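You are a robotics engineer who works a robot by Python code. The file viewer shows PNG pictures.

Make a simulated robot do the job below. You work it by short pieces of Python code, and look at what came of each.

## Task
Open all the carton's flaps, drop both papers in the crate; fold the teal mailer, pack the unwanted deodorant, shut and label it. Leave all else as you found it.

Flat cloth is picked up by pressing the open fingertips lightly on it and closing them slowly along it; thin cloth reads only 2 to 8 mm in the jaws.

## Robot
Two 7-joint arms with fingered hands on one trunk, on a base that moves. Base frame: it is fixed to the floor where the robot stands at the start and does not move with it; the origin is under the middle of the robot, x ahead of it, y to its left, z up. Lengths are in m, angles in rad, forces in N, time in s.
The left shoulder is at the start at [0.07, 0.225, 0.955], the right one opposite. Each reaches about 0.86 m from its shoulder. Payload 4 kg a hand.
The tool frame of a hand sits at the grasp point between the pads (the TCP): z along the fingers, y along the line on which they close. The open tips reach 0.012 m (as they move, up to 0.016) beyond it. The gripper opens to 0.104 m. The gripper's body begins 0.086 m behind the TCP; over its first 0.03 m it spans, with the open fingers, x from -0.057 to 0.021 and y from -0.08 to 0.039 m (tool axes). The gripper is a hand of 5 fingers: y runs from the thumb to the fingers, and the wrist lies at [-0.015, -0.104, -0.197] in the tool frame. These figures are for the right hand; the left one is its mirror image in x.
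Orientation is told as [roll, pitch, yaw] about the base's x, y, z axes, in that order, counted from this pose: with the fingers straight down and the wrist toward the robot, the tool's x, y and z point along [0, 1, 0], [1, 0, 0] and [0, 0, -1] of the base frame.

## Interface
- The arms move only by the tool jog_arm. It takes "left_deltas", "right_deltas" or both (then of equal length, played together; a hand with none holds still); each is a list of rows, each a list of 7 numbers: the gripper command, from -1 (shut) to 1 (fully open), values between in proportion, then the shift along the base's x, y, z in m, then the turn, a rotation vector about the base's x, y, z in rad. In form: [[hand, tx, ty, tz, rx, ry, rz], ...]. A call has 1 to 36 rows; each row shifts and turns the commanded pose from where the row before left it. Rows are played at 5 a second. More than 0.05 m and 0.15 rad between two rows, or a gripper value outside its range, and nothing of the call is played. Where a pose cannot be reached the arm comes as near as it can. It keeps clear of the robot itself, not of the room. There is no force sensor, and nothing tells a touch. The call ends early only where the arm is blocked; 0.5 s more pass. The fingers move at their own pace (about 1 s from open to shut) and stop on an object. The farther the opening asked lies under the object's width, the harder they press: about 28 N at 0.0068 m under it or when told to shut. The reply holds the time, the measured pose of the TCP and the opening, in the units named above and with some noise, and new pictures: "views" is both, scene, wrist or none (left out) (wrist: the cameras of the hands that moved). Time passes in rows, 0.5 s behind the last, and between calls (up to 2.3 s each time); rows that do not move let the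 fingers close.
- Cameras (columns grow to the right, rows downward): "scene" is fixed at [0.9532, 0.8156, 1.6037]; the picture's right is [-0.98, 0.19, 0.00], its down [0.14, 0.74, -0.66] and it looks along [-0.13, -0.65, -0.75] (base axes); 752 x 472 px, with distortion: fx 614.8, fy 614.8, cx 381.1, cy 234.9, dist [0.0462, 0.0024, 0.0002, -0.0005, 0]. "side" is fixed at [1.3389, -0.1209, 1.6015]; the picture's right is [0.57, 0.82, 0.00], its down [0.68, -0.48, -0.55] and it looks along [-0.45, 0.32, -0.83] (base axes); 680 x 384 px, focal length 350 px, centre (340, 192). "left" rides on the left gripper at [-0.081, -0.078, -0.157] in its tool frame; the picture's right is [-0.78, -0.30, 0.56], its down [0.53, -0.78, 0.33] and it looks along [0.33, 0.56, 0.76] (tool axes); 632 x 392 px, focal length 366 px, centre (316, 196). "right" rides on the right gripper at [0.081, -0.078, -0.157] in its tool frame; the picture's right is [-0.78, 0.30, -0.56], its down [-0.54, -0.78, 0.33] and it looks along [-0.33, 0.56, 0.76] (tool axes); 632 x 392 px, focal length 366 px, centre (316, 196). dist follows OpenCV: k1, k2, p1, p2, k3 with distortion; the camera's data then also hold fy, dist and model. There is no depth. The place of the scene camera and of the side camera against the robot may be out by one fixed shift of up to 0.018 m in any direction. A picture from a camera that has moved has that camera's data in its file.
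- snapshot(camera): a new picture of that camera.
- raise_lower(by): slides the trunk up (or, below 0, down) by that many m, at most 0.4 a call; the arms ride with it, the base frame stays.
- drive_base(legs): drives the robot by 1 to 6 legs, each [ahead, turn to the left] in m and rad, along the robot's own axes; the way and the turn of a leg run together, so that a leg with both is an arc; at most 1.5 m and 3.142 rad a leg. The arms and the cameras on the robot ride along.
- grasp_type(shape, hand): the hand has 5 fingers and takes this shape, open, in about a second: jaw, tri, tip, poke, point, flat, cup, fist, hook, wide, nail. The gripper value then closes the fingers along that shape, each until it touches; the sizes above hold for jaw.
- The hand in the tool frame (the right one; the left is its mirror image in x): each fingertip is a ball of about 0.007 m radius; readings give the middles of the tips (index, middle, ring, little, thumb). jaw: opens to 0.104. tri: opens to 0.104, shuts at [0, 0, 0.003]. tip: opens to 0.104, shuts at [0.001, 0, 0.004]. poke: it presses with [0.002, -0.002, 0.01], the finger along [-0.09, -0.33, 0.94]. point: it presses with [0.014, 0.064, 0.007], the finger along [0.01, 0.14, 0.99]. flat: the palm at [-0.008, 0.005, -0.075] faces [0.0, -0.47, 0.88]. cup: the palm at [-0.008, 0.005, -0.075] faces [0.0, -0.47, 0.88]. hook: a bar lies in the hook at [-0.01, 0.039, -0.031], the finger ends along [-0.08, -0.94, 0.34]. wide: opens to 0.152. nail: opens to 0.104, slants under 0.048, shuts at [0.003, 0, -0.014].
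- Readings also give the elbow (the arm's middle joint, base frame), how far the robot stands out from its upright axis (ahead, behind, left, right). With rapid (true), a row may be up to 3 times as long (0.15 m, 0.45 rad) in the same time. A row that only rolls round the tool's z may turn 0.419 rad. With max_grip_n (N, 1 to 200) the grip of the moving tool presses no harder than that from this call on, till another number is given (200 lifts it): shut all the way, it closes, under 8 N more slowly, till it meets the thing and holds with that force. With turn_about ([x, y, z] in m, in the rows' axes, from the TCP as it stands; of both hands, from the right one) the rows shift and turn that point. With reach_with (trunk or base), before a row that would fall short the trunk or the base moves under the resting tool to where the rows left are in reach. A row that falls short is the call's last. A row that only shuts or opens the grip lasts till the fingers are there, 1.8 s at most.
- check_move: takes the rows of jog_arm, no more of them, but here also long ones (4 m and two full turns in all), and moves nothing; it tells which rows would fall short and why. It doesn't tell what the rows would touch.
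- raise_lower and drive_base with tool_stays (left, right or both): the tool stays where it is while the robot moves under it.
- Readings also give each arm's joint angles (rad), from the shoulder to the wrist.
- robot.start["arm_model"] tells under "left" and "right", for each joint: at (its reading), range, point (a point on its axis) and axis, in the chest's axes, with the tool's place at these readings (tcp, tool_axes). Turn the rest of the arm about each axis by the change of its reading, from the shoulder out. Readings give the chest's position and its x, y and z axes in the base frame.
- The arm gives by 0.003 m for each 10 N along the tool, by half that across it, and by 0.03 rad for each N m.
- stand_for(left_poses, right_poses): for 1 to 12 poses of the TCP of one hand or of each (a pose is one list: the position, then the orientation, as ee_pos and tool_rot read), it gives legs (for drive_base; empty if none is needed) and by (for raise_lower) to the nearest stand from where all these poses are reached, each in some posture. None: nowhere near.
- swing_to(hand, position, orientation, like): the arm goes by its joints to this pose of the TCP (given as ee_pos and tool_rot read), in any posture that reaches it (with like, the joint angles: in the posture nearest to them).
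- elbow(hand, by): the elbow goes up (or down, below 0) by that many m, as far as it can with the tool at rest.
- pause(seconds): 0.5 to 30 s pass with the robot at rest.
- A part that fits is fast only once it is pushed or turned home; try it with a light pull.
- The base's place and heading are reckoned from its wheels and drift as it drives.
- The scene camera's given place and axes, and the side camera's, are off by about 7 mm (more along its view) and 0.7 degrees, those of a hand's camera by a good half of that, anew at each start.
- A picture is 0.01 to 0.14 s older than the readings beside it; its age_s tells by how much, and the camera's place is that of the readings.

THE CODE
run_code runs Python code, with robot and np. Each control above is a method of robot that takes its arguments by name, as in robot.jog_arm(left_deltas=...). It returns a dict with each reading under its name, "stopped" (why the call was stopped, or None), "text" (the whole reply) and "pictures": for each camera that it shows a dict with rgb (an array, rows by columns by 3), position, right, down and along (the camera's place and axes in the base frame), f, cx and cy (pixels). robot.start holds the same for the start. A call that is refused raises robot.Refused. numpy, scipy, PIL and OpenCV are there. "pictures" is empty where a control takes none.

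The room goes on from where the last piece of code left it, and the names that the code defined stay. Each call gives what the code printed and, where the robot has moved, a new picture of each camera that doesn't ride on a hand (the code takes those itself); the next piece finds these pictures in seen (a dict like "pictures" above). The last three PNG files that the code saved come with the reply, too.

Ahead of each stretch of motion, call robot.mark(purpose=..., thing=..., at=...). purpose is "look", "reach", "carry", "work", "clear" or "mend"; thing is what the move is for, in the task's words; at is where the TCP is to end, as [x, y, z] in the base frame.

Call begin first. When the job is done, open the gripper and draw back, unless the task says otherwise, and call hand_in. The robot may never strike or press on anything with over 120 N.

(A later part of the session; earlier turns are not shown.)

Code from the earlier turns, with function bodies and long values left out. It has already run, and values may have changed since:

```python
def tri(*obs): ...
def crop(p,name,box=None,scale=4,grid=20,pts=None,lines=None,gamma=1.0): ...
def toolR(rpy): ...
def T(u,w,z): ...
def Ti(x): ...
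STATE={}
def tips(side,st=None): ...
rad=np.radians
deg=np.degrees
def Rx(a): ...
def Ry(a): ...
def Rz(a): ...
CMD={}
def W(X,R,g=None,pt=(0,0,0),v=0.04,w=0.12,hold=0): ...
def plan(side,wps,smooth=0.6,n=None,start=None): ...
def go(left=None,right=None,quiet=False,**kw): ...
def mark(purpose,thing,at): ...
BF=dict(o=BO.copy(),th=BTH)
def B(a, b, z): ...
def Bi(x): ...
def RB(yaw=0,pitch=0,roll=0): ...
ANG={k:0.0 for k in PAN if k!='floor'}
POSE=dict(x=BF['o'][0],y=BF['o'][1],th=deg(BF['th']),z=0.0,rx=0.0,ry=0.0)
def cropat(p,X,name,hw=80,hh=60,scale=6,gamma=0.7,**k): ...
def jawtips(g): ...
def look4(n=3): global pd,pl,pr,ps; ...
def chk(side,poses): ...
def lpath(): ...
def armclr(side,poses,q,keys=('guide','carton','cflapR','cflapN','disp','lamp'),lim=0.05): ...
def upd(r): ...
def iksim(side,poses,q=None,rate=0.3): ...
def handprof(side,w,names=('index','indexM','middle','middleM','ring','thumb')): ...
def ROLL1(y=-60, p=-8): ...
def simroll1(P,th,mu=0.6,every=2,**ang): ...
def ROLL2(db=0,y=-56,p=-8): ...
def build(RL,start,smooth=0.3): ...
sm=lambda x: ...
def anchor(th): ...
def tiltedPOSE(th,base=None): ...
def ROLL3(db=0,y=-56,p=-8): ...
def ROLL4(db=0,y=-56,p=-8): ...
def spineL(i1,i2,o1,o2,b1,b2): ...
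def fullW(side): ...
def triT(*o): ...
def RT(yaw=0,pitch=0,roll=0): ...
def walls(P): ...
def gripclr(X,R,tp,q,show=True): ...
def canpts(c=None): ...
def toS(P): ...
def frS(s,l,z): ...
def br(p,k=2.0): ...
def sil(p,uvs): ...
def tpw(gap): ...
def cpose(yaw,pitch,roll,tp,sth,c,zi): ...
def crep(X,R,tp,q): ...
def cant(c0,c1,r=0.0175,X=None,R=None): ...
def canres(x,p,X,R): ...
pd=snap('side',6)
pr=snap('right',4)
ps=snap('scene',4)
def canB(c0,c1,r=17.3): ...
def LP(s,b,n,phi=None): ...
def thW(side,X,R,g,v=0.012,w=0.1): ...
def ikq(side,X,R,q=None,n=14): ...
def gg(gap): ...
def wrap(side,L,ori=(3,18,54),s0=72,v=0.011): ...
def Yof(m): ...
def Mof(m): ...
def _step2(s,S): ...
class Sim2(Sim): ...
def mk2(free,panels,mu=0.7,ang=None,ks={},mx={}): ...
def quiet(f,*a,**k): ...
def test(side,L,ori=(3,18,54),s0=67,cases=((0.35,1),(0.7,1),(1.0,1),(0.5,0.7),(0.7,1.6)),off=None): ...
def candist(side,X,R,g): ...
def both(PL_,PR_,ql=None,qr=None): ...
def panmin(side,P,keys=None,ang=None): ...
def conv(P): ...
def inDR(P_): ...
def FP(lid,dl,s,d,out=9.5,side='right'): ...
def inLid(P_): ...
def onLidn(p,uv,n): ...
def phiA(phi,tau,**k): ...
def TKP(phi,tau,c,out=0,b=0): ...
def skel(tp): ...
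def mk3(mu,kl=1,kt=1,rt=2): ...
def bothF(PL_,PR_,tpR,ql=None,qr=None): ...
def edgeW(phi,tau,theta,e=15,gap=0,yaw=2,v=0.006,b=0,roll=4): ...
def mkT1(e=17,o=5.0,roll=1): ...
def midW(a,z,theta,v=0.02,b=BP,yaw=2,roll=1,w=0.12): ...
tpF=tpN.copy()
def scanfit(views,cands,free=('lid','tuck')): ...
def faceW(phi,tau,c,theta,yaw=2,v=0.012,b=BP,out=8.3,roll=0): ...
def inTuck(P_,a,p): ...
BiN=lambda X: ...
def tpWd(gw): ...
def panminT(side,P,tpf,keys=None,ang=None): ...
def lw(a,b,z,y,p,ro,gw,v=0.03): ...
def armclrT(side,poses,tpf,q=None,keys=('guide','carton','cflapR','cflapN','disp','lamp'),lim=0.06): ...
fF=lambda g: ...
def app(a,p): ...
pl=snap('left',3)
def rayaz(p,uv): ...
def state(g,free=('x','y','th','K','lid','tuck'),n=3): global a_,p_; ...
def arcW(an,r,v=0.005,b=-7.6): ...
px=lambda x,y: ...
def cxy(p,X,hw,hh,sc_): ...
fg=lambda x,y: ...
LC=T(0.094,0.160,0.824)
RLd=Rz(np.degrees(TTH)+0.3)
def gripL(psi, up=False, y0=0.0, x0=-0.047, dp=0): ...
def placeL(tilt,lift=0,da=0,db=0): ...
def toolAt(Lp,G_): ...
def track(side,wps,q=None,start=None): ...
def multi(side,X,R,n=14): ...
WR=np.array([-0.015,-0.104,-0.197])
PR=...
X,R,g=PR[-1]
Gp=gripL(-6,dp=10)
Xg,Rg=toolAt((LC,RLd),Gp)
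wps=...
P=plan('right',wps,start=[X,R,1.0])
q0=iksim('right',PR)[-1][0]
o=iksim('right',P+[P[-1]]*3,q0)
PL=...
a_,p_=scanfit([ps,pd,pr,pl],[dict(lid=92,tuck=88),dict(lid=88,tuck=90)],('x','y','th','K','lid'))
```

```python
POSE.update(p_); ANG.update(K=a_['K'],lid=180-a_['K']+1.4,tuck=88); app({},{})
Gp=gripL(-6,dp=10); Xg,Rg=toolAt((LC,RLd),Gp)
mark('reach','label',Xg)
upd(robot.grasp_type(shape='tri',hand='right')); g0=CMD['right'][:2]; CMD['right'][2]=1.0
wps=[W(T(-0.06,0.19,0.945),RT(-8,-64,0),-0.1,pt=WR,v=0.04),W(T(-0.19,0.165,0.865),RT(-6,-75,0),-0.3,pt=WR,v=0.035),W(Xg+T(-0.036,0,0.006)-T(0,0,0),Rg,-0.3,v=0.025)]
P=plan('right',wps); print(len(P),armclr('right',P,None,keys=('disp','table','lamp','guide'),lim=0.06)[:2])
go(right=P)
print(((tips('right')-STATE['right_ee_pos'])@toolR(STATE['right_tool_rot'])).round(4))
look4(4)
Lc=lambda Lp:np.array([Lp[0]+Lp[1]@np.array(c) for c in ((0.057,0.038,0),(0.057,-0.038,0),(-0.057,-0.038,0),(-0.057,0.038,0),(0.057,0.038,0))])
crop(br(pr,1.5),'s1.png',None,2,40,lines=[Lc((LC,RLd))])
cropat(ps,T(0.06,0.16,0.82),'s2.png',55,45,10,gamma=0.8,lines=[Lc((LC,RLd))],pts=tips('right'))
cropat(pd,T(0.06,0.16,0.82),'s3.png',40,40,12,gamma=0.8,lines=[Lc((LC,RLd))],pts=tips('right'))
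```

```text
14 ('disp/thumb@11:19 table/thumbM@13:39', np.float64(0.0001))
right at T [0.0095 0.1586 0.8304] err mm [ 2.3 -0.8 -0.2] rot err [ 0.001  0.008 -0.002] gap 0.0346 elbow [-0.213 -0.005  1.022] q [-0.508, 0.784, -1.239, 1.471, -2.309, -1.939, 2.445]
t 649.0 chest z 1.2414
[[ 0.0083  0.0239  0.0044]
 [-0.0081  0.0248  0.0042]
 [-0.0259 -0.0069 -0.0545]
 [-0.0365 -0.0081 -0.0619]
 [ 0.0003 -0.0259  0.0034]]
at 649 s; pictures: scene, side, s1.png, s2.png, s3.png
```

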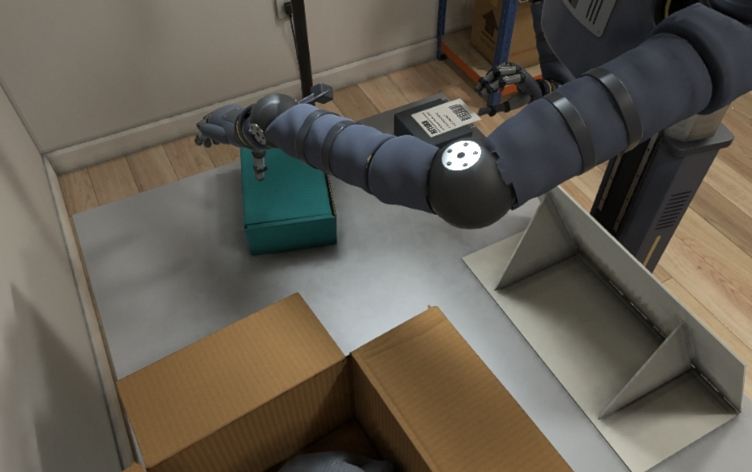

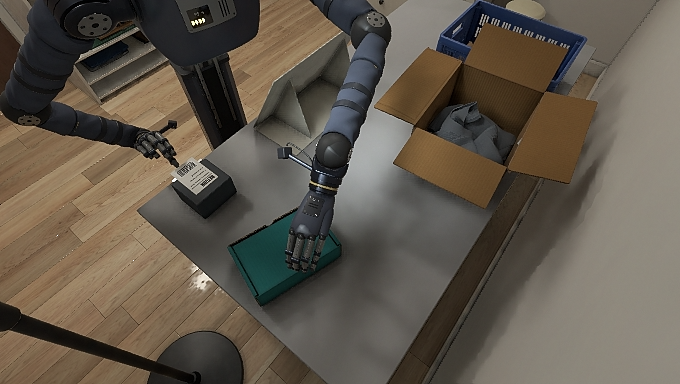

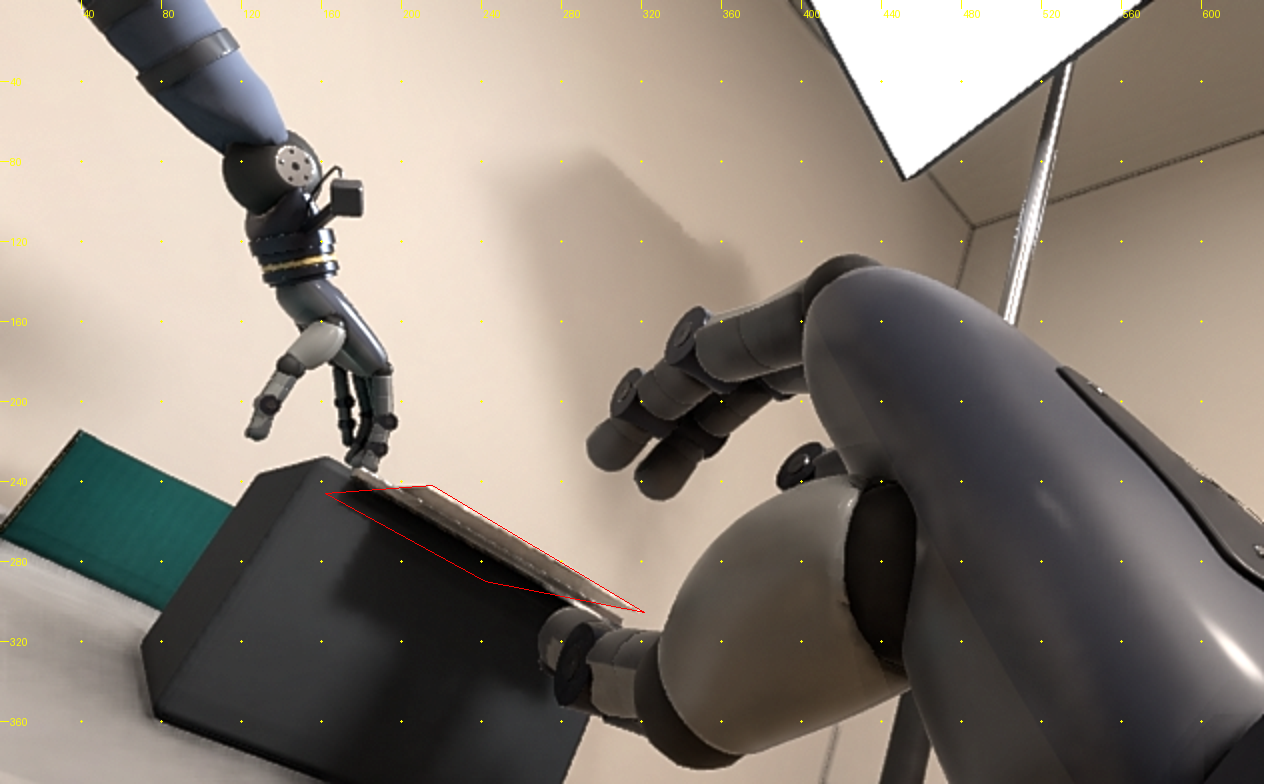

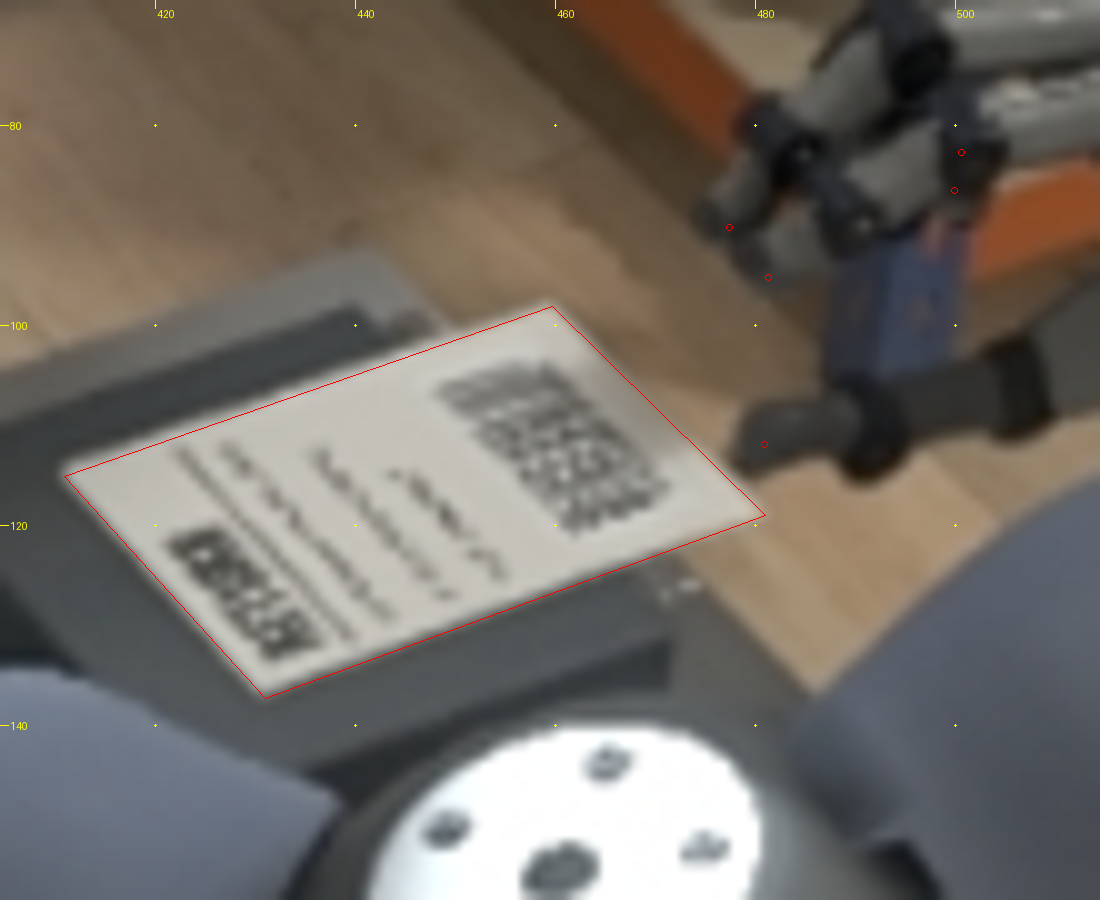

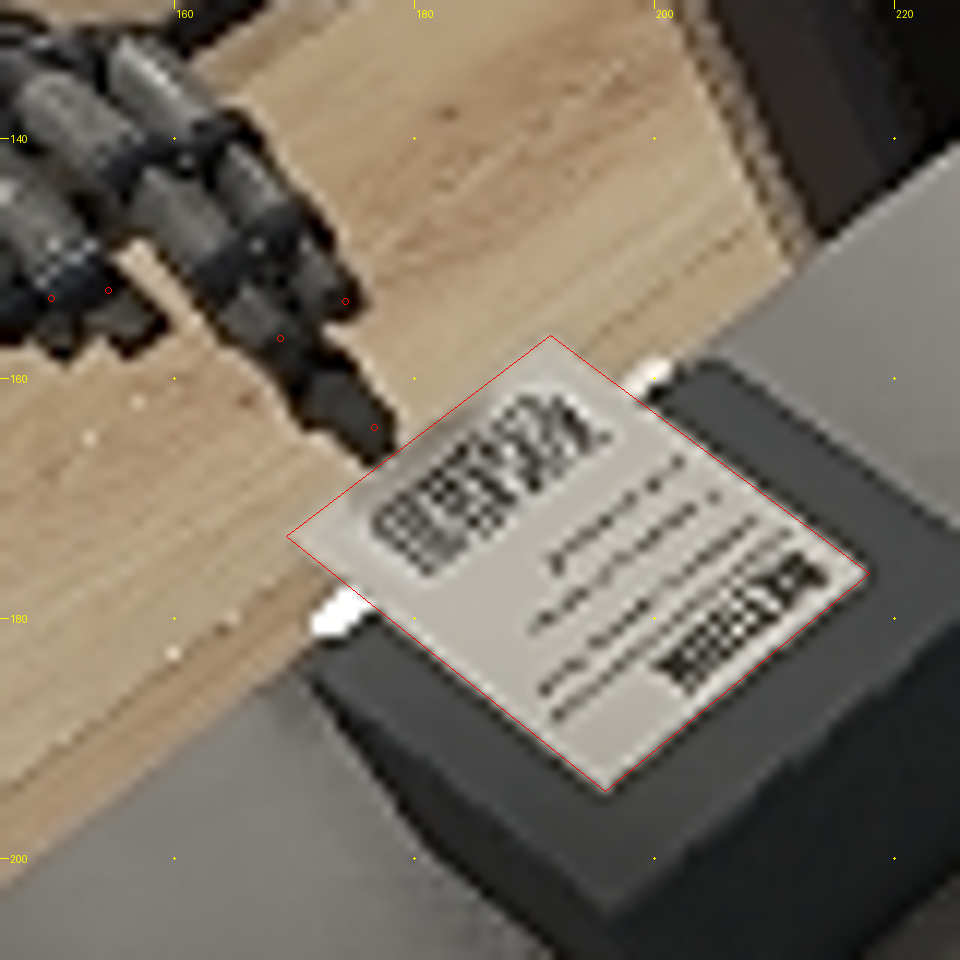

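```python
crop(br(pr,1.5),'s3.png',(160,220,340,330),7,20,lines=[Lc((LC,RLd))])
Xg2=Xg+T(-0.0008,0,0.0008)-T(0,0,0)
P=plan('right',[W(Xg2+T(-0.008,0,0.0)-T(0,0,0),Rg,-0.45,v=0.012),W(Xg2,Rg,-0.6,v=0.006),W(Xg2,Rg,-0.8,hold=1),W(Xg2,Rg,-1,hold=3)])
print(len(P),[round(p[2],2) for p in P])
go(right=P,max_grip_n=15)
print(((tips('right')-STATE['right_ee_pos'])@toolR(STATE['right_tool_rot'])).round(4))
look4(3)
crop(br(pr,1.5),'s1.png',(100,160,400,360),4,20,lines=[Lc((LC,RLd))])
cropat(ps,T(0.06,0.16,0.82),'s2.png',55,45,10,gamma=0.8,lines=[Lc((LC,RLd))],pts=tips('right'))
```

```text
11 [-0.3, -0.34, -0.4, -0.47, -0.57, -0.73, -0.84, -0.9, -0.96, -1.0, -1.0]
right at T [0.0423 0.1586 0.8274] err mm [-0.  -1.6  2. ] rot err [ 0.001  0.008 -0.003] gap 0.0035 elbow [-0.2   -0.006  1.015] q [-0.454, 0.777, -1.225, 1.494, -2.278, -1.871, 2.449]
t 652.5 chest z 1.2413
[[ 0.0083  0.0055  0.0031]
 [-0.0091  0.0075  0.0028]
 [-0.0246 -0.0066 -0.0646]
 [-0.0367 -0.0059 -0.0693]
 [ 0.0013 -0.0048  0.0014]]
at 653 s; pictures: scene, side, s3.png, s1.png, s2.png
```

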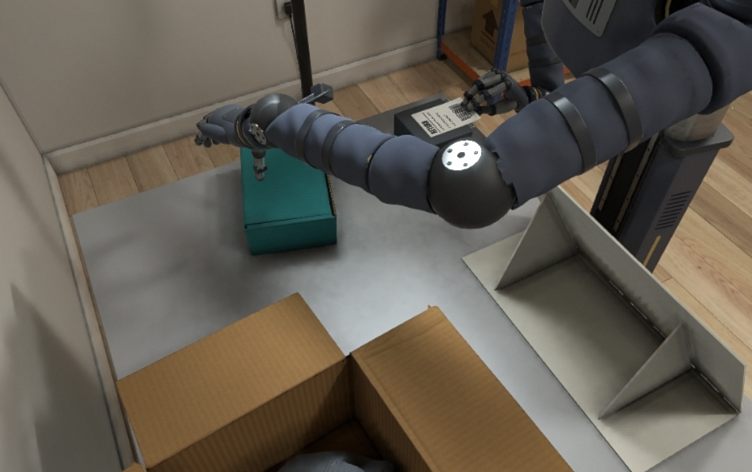

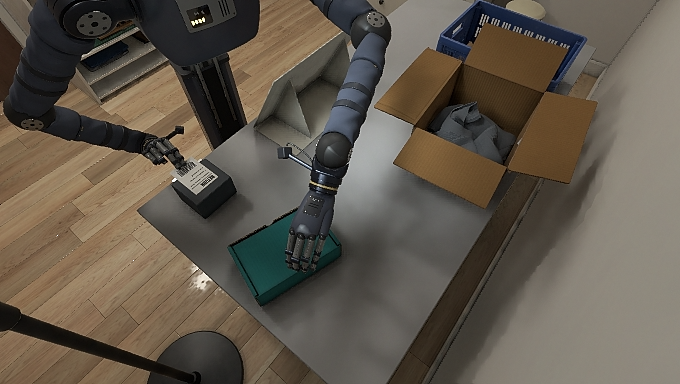

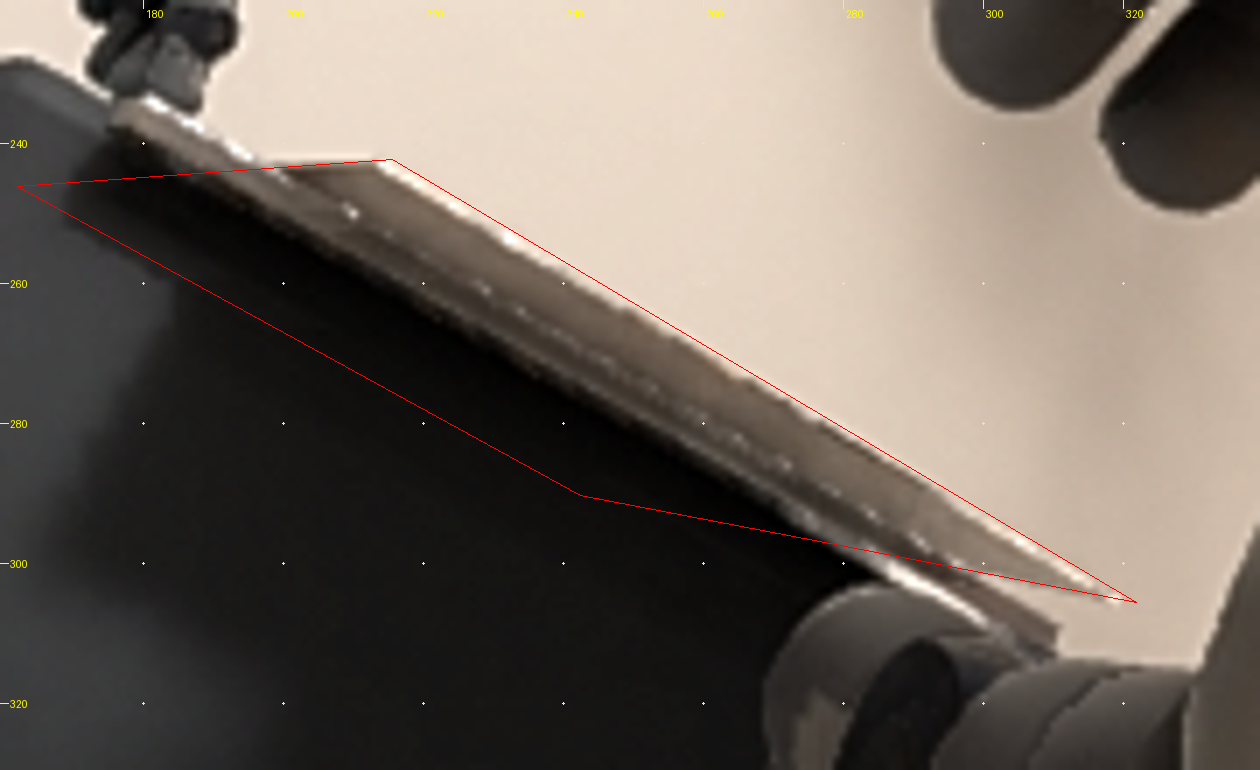

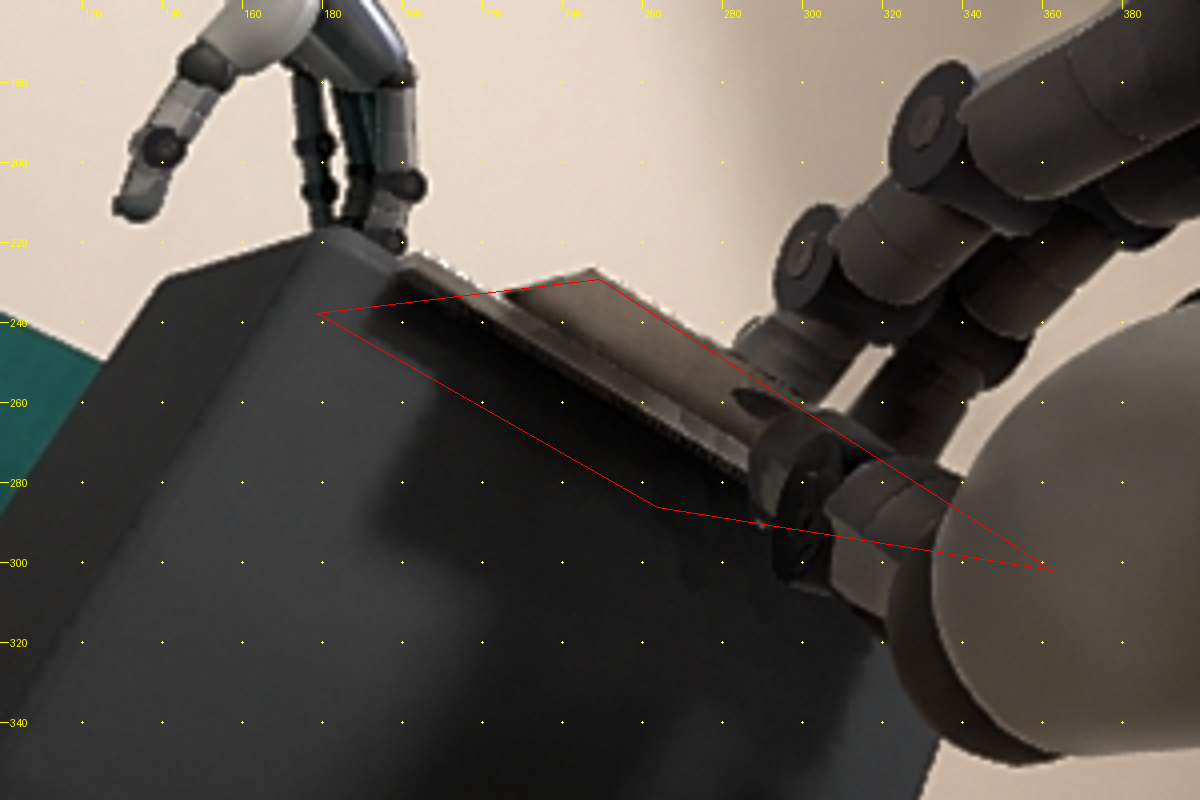

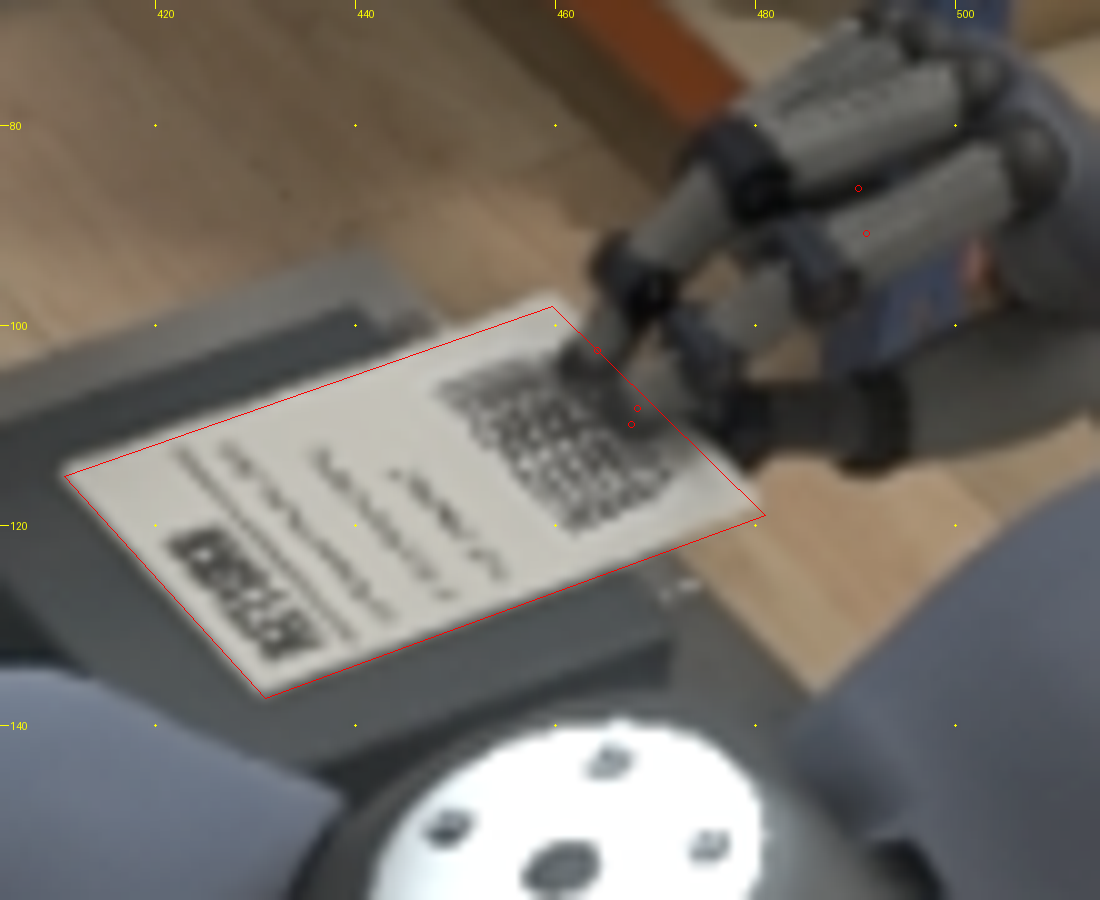

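```python
dT=lambda u,w,z:T(u,w,z)-T(0,0,0)
P=plan('right',[W(Xg2+dT(0.001,0,0.008),Rg,-1,v=0.003),W(Xg2+dT(0.004,0,0.026),RT(-5.7,-76,0),-1,v=0.005)])
mark('work','label',P[-1][0])
go(right=P)
print(((tips('right')-STATE['right_ee_pos'])@toolR(STATE['right_tool_rot'])).round(4))
look4(3)
crop(br(pr,1.5),'s1.png',(100,160,400,360),4,20,lines=[Lc((LC,RLd))])
cropat(ps,T(0.08,0.16,0.83),'s2.png',55,45,10,gamma=0.8,lines=[Lc((LC,RLd))])
cropat(pd,T(0.08,0.16,0.83),'s3.png',40,40,12,gamma=0.8,lines=[Lc((LC,RLd))])
```

```text
right at T [0.0482 0.1599 0.8525] err mm [1.5 0.2 1.1] rot err [-0.003  0.007 -0.003] gap 0.003 elbow [-0.204 -0.029  1.037] q [-0.492, 0.874, -1.23, 1.684, -2.244, -1.784, 2.365]
t 654.5 chest z 1.2408
[[ 0.0083  0.0055  0.0031]
 [-0.0102  0.0073  0.0036]
 [-0.0254 -0.0054 -0.065 ]
 [-0.0373 -0.0055 -0.0695]
 [ 0.0013 -0.0048  0.0014]]
at 654 s; pictures: scene, side, s1.png, s2.png, s3.png
```

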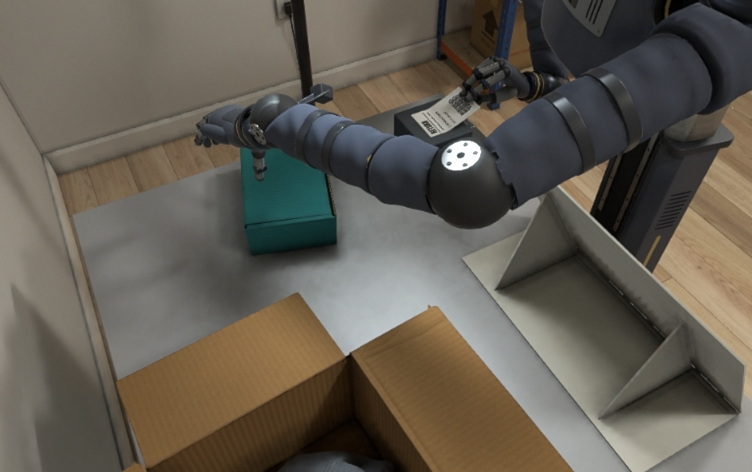

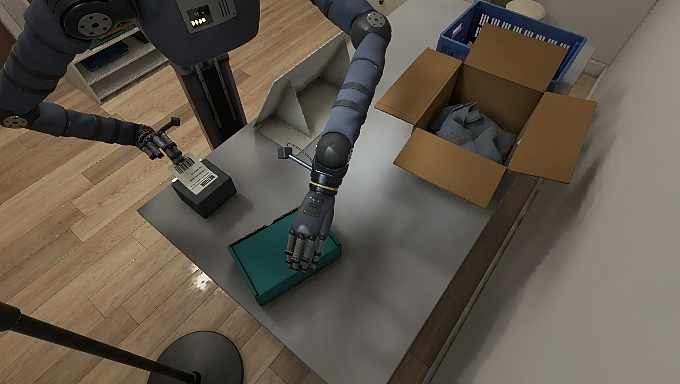

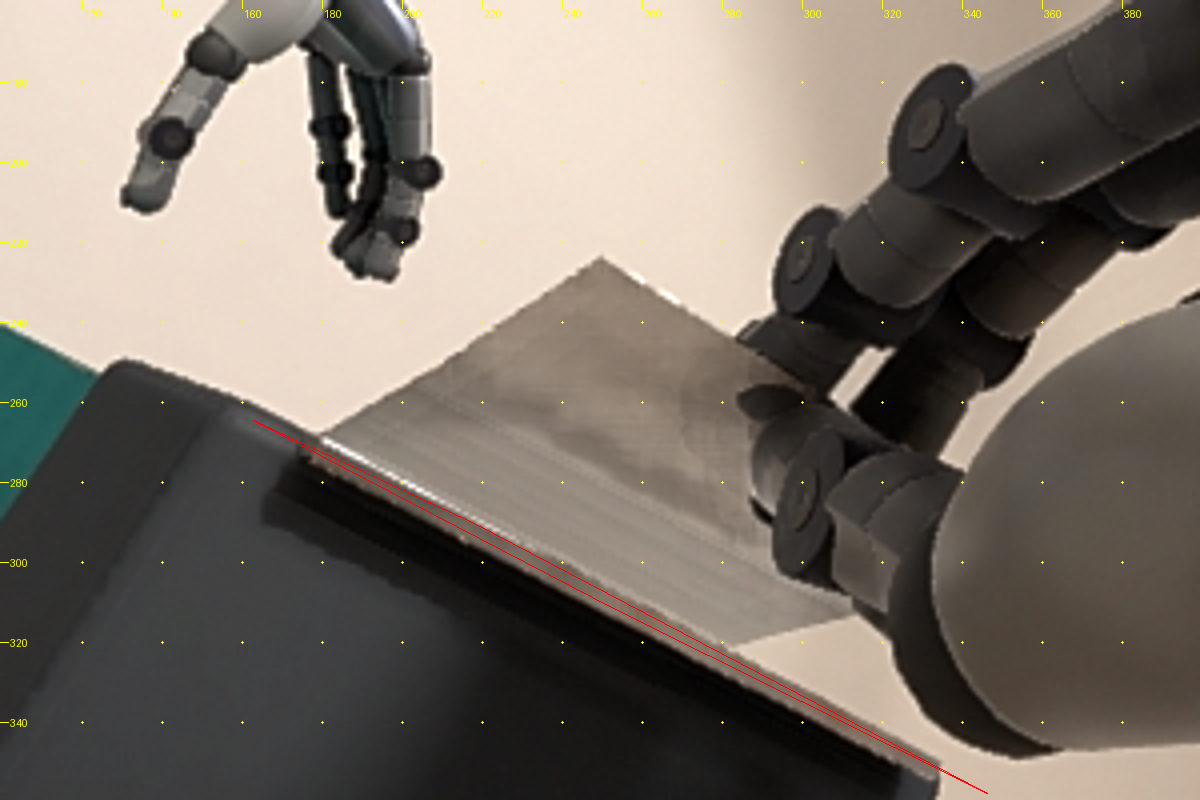

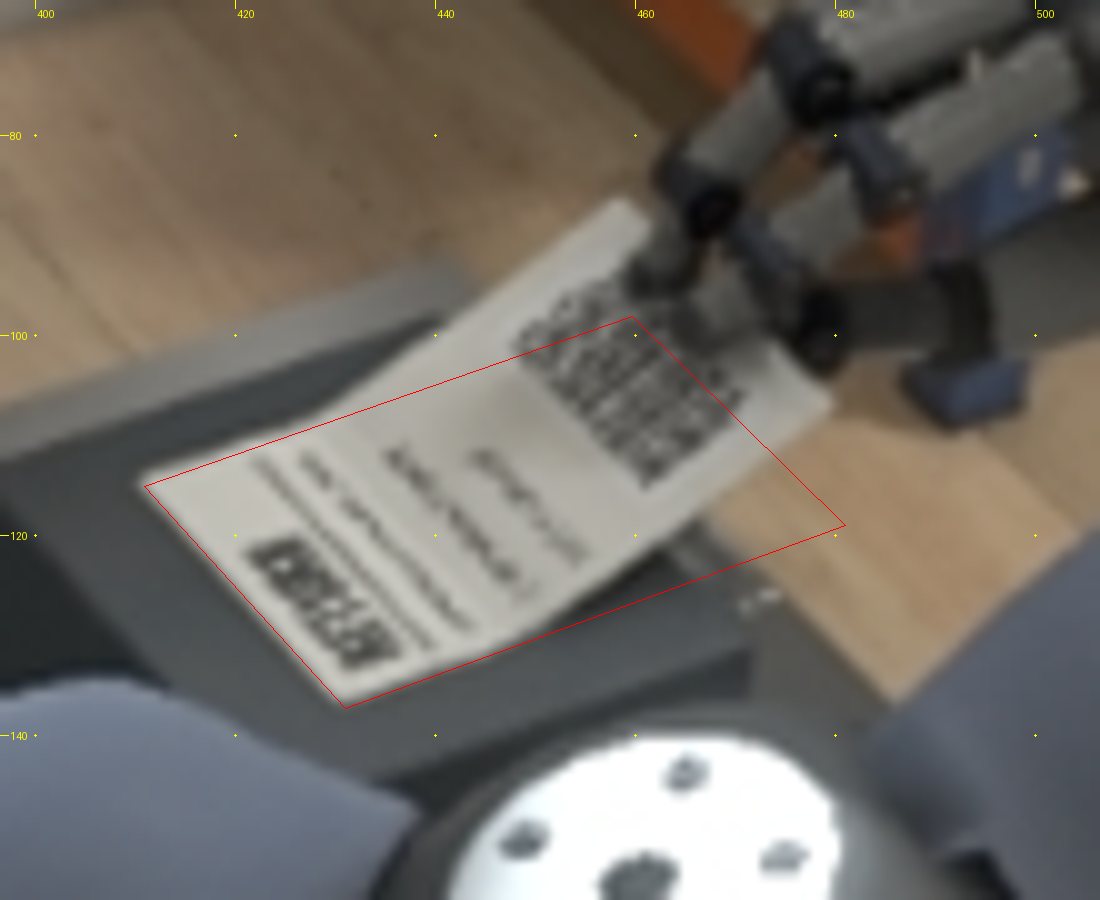

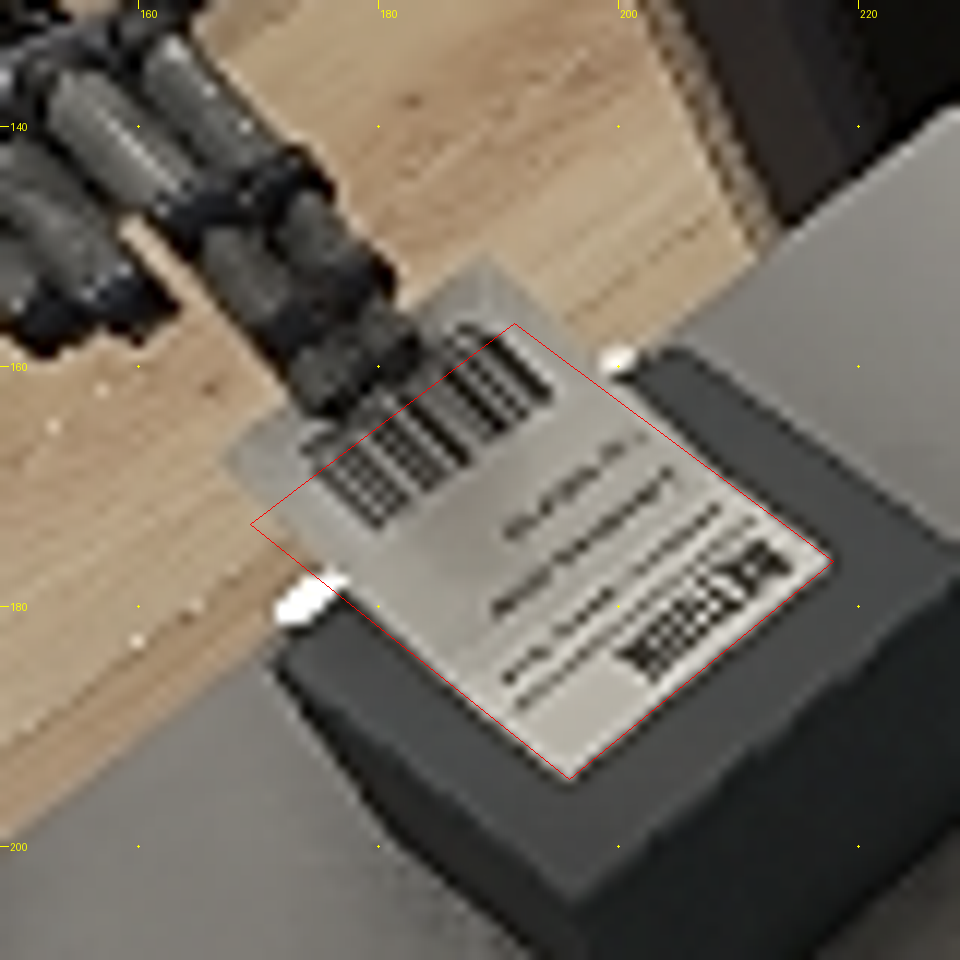

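```python
P=plan('right',[W(Xg2+dT(0.011,0,0.045),RT(-5.7,-72,0),-1,v=0.005),W(Xg2+dT(0.021,0,0.064),RT(-5.7,-68,0),-1,v=0.007),W(Xg2+dT(0.05,0,0.105),RT(-7,-66,0),-1,v=0.016)])
print(len(P),armclr('right',P,None,keys=('disp','table','lamp','guide'),lim=0.06)[:2])
go(right=P)
print(((tips('right')-STATE['right_ee_pos'])@toolR(STATE['right_tool_rot'])).round(4))
look4(3)
crop(br(pr,1.5),'s1.png',(100,160,400,392),4,20)
cropat(ps,T(0.13,0.16,0.89),'s2.png',65,55,9,gamma=0.8)
cropat(pd,T(0.13,0.16,0.89),'s3.png',45,45,11,gamma=0.8)
```

```text
13 ('disp/thumb@0:2', np.float64(0.0002))
right at T [0.0932 0.1594 0.9309] err mm [ 0.6 -0.5  0.5] rot err [-0.003  0.007  0.   ] gap 0.0026 elbow [-0.193 -0.075  1.094] q [-0.536, 1.093, -1.204, 2.176, -2.073, -1.559, 2.122]
t 657.3 chest z 1.2408
[[ 0.0071  0.0061  0.0029]
 [-0.0089  0.007   0.0034]
 [-0.0248 -0.004  -0.0659]
 [-0.0373 -0.0055 -0.0695]
 [ 0.0003 -0.0045  0.0017]]
at 657 s; pictures: scene, side, s1.png, s2.png, s3.png
```

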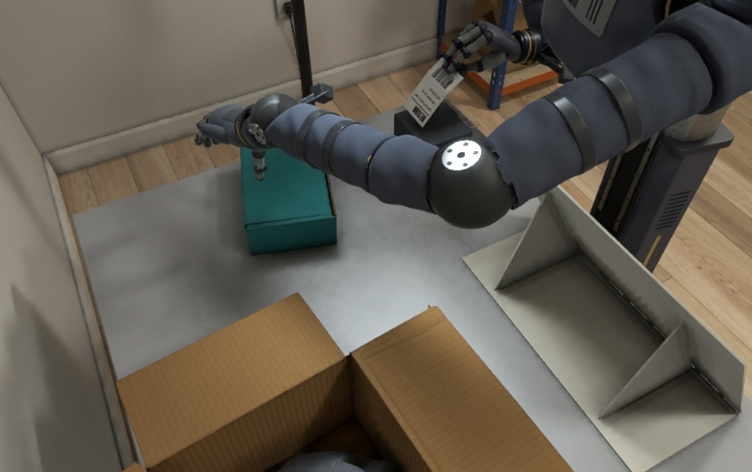

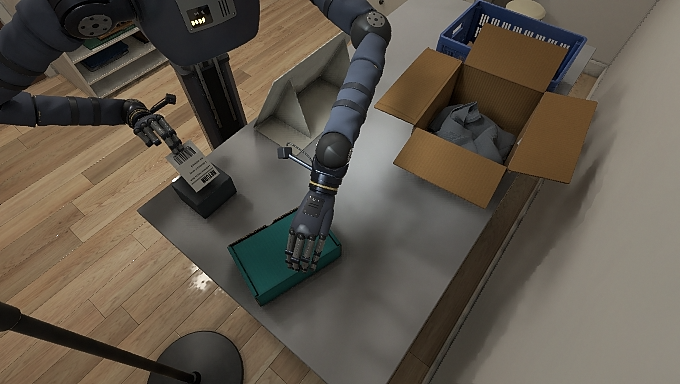

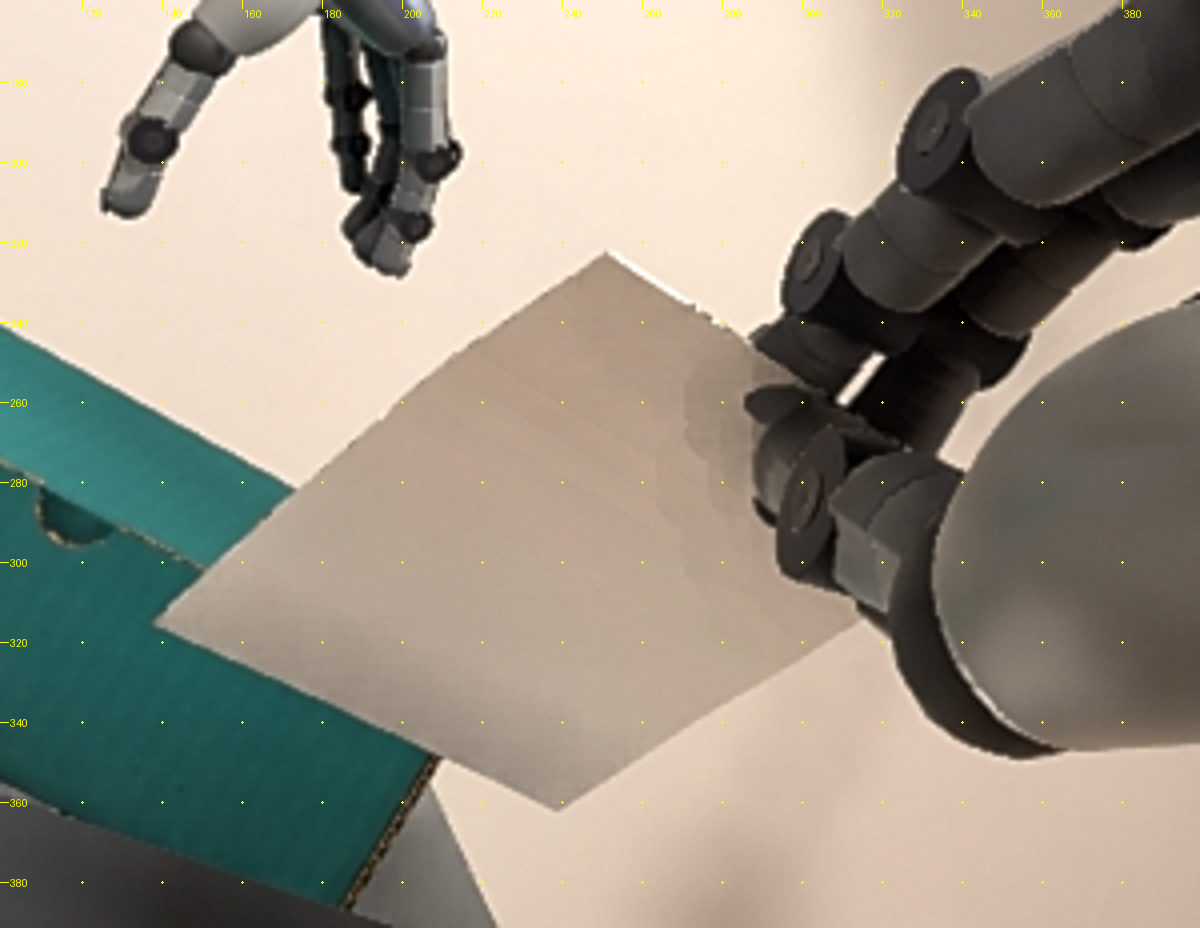

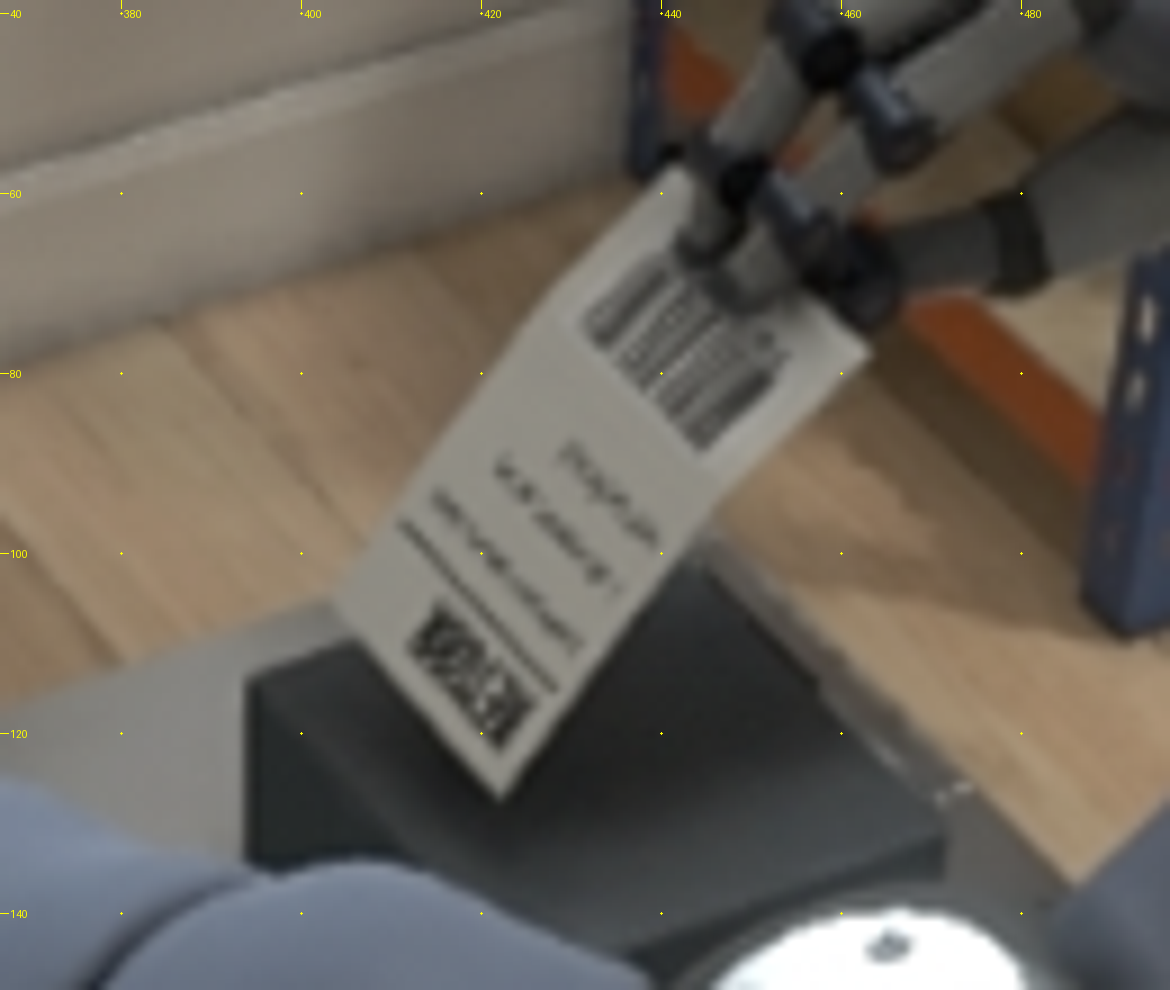

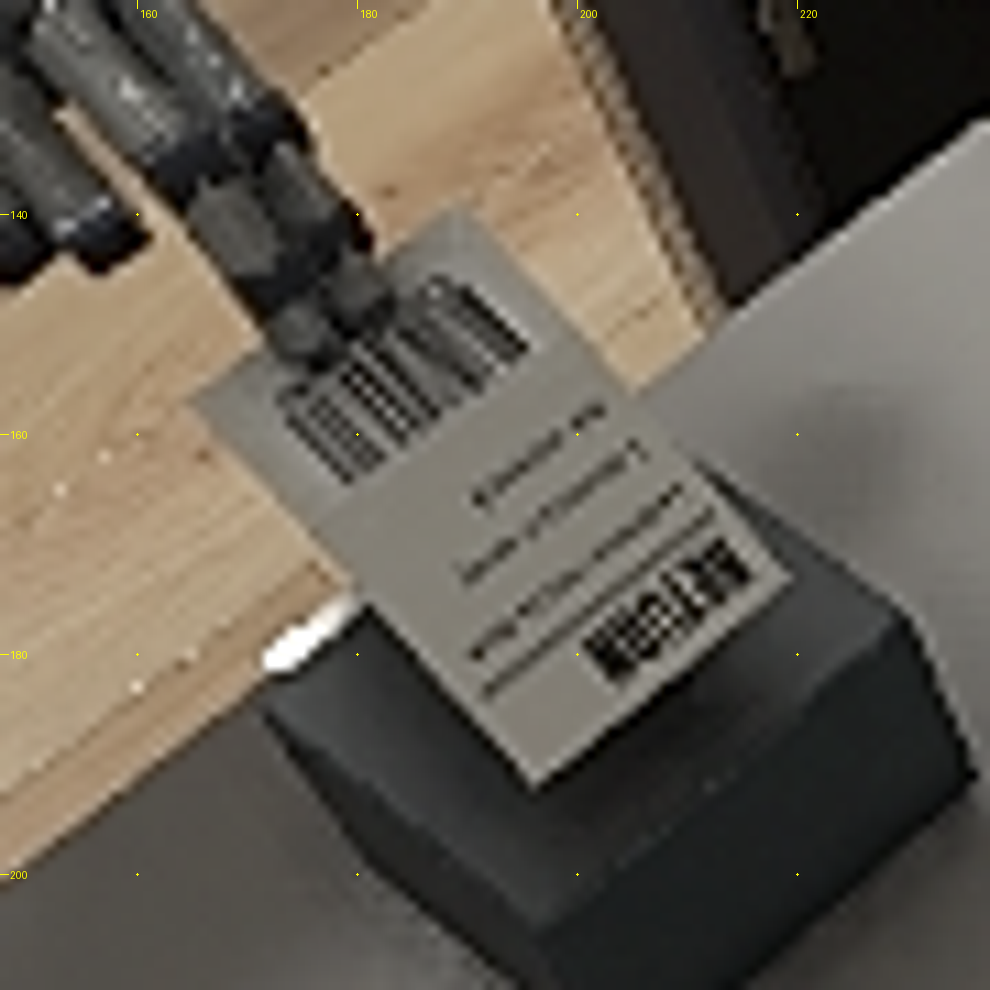

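```python
fs=cxy(ps,T(0.13,0.16,0.89),65,55,9); fd=cxy(pd,T(0.13,0.16,0.89),45,45,11); fr=lambda x,y:(100+x/4-0.5,160+y/4-0.5)
pts={'FL':((500,802),(795,577),(152,623)),'FR':((328,603),(534,792),(558,812)),'NL':((873,352),(456,200),(605,252)),'NR':((677,163),(185,402),None),'J1L':((712,503),(575,322),(445,361)),'J1R':((550,292),(305,520),None)}
Xh=np.array(STATE['right_ee_pos']); Rh=toolR(STATE['right_tool_rot']); LP3={}
for k,(a,b,c) in pts.items():
    r=tri((ps,*fs(*a)),(pd,*fd(*b)),*([(pr,*fr(*c))] if c else [])); r2=tri((ps,*fs(*a)),(pd,*fd(*b))); LP3[k]=r[0]
    print(k,Ti(r[0]).round(4),np.round(r[1],4),'tool',(1000*(r[0]-Xh)@Rh).round(1),'2cam',(1000*(r2[0]-Xh)@Rh).round(1))
for a,b in (('FL','FR'),('NL','NR'),('NL','J1L'),('J1L','FL'),('NR','J1R'),('J1R','FR')):
    d=Ti(LP3[b])-Ti(LP3[a]); print(a,b,(1000*np.linalg.norm(d)).round(1),'heading',deg(np.arctan2(d[1],d[0])).round(1),'slope',deg(np.arcsin(d[2]/np.linalg.norm(d))).round(1))
```

```text
FL [0.1715 0.1975 0.8555] [0.0006 0.0013 0.0014] tool [ 47.5 -38.2  97.7] 2cam [ 48.7 -37.4  97.9]
FR [0.1691 0.1203 0.8527] [0.0003 0.0001 0.0004] tool [-29.4 -38.1 105.3] 2cam [-29.4 -38.5 105.3]
NL [0.0898 0.1968 0.9352] [0.0006 0.0003 0.0006] tool [36.6  0.7 -9. ] 2cam [36.8  1.6 -9. ]
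NR [0.0897 0.1215 0.935 ] [0.0006 0.0006] tool [-38.1   4.2  -0.6] 2cam [-38.1   4.2  -0.6]
J1L [0.1232 0.1963 0.9135] [0.0025 0.0026 0.0012] tool [40.2 -5.3 30.2] 2cam [41.3 -4.2 30.5]
J1R [0.1191 0.1223 0.9144] [0.0003 0.0003] tool [-33.7  -2.5  34.4] 2cam [-33.7  -2.5  34.4]
FL FR 77.3 heading -91.8 slope -2.1
NL NR 75.3 heading -90.0 slope -0.1
NL J1L 39.9 heading -0.9 slope -33.0
J1L FL 75.4 heading 1.5 slope -50.2
NR J1R 35.9 heading 1.6 slope -35.0
J1R FR 79.5 heading -2.3 slope -51.0
at 657 s; pictures: none, as the robot has not moved
```

```python
from scipy.optimize import fsolve,brentq
def shapeL(t1,n,kk=11.0):
    def f(x):
        c2,c3=np.cos(rad(x)); return [x[0]-t1+kk*(1.5*c2+0.5*c3-n*(c2+c3)),x[1]-x[0]+kk*(0.5*c3-n*c3)]
    return fsolve(f,[t1-5,t1-5])
# seg-1 frame in the tool: origin at hinge J1 centre, x along label, y left, z up
J1t=np.array([0.0033,-0.0042,0.0328]); yl=np.array([77,-0.5,-7.7]); yl/=np.linalg.norm(yl)
xl=np.array([0.098,-np.sin(rad(10)),np.cos(rad(10))]); xl-=yl*(xl@yl); xl/=np.linalg.norm(xl); R1t=np.c_[xl,yl,np.cross(xl,yl)]
def labPose(t1,n,lift=0,da=0,db=0,dy=0,dr=0):
    t2,t3=shapeL(t1,n); Rb=Rz(deg(BF['th'])+dy)@Rx(dr); far=B(57+da,-19.6+db,70.3+lift)
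    J=far-Rb@(0.038*np.array([np.cos(rad(t2))+np.cos(rad(t3)),0,np.sin(rad(t2))+np.sin(rad(t3))]))
    R=Rb@Ry(-t1)@R1t.T; return J-R@J1t,R,(t2,t3)
print(shapeL(-34,0))
tpTri=np.array([[0.0071,0.0061,0.0029],[-0.0089,0.007,0.0034],[-0.0248,-0.004,-0.0659],[-0.0373,-0.0055,-0.0695],[0.0003,-0.0045,0.0017]])
mark('reach','label (left finger to press it)',B(45,-19.6,80))
upd(robot.grasp_type(shape='poke',hand='left')); CMD['left'][2]=1.0
upd(robot.pause(seconds=0.5))
tpP=((tips('left')-STATE['left_ee_pos'])@toolR(STATE['left_tool_rot']))*[-1,1,1]; print(tpP.round(4))
for t1,n in ((-40,0),(-42,0.5),(-44,1.0),(-47,1.6),(-50,2.1),(-50,2.36),(-52,2.45)):
    X,R,tt=labPose(t1,n); print(t1,n,np.round(tt,1),Bi(X).round(1),armclrT('right',[(X,R,-1)]*8,lambda g:tpTri,np.array([0.15,0.6,-1.06,1.78,-1.43,-1.15,1.92])))
```

```text
[-48.3657 -51.7693]
[[ 0.0024 -0.0003  0.0033]
 [-0.0091 -0.0041 -0.0467]
 [-0.0252 -0.0069 -0.0552]
 [-0.0368 -0.0087 -0.061 ]
 [ 0.007  -0.0022 -0.0404]]
-40 0 [-53.  -56.1] [-13.5 -19.6 152.3] ('disp/wrist@0:46', np.float64(0.0001), array([ 0.19,  0.56, -1.  ,  1.84, -1.29, -1.17,  1.69]))
-42 0.5 [-49.2 -49.2] [-18.4 -19.6 148.9] ('disp/wrist@0:49', np.float64(0.0), array([ 0.18,  0.56, -0.99,  1.86, -1.25, -1.17,  1.65]))
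-44 1.0 [-43.7 -39.5] [-24.8 -19.6 142.7] ('disp/wrist@0:50', np.float64(0.0), array([ 0.17,  0.56, -0.99,  1.88, -1.22, -1.17,  1.63]))
-47 1.6 [-35. -24.] [-32.6 -19.6 130.8] ('disp/wrist@0:49', np.float64(0.0), array([ 0.15,  0.56, -0.99,  1.89, -1.17, -1.16,  1.6 ]))
-50 2.1 [-26.7  -9.4] [-37.  -19.6 118. ] ('disp/wrist@0:47', np.float64(0.0), array([ 0.13,  0.56, -0.98,  1.89, -1.13, -1.15,  1.57]))
-50 2.36 [-20.7  -0.2] [-39.1 -19.6 108.3] ('disp/wrist@0:38', np.float64(0.0), array([ 0.13,  0.56, -0.99,  1.87, -1.15, -1.15,  1.6 ]))
-52 2.45 [-20.8   0.7] [-38.2 -19.6 108.5] ('disp/wrist@0:45', np.float64(0.0), array([ 0.13,  0.55, -0.97,  1.89, -1.1 , -1.14,  1.55]))
at 659 s; pictures: scene, side
```

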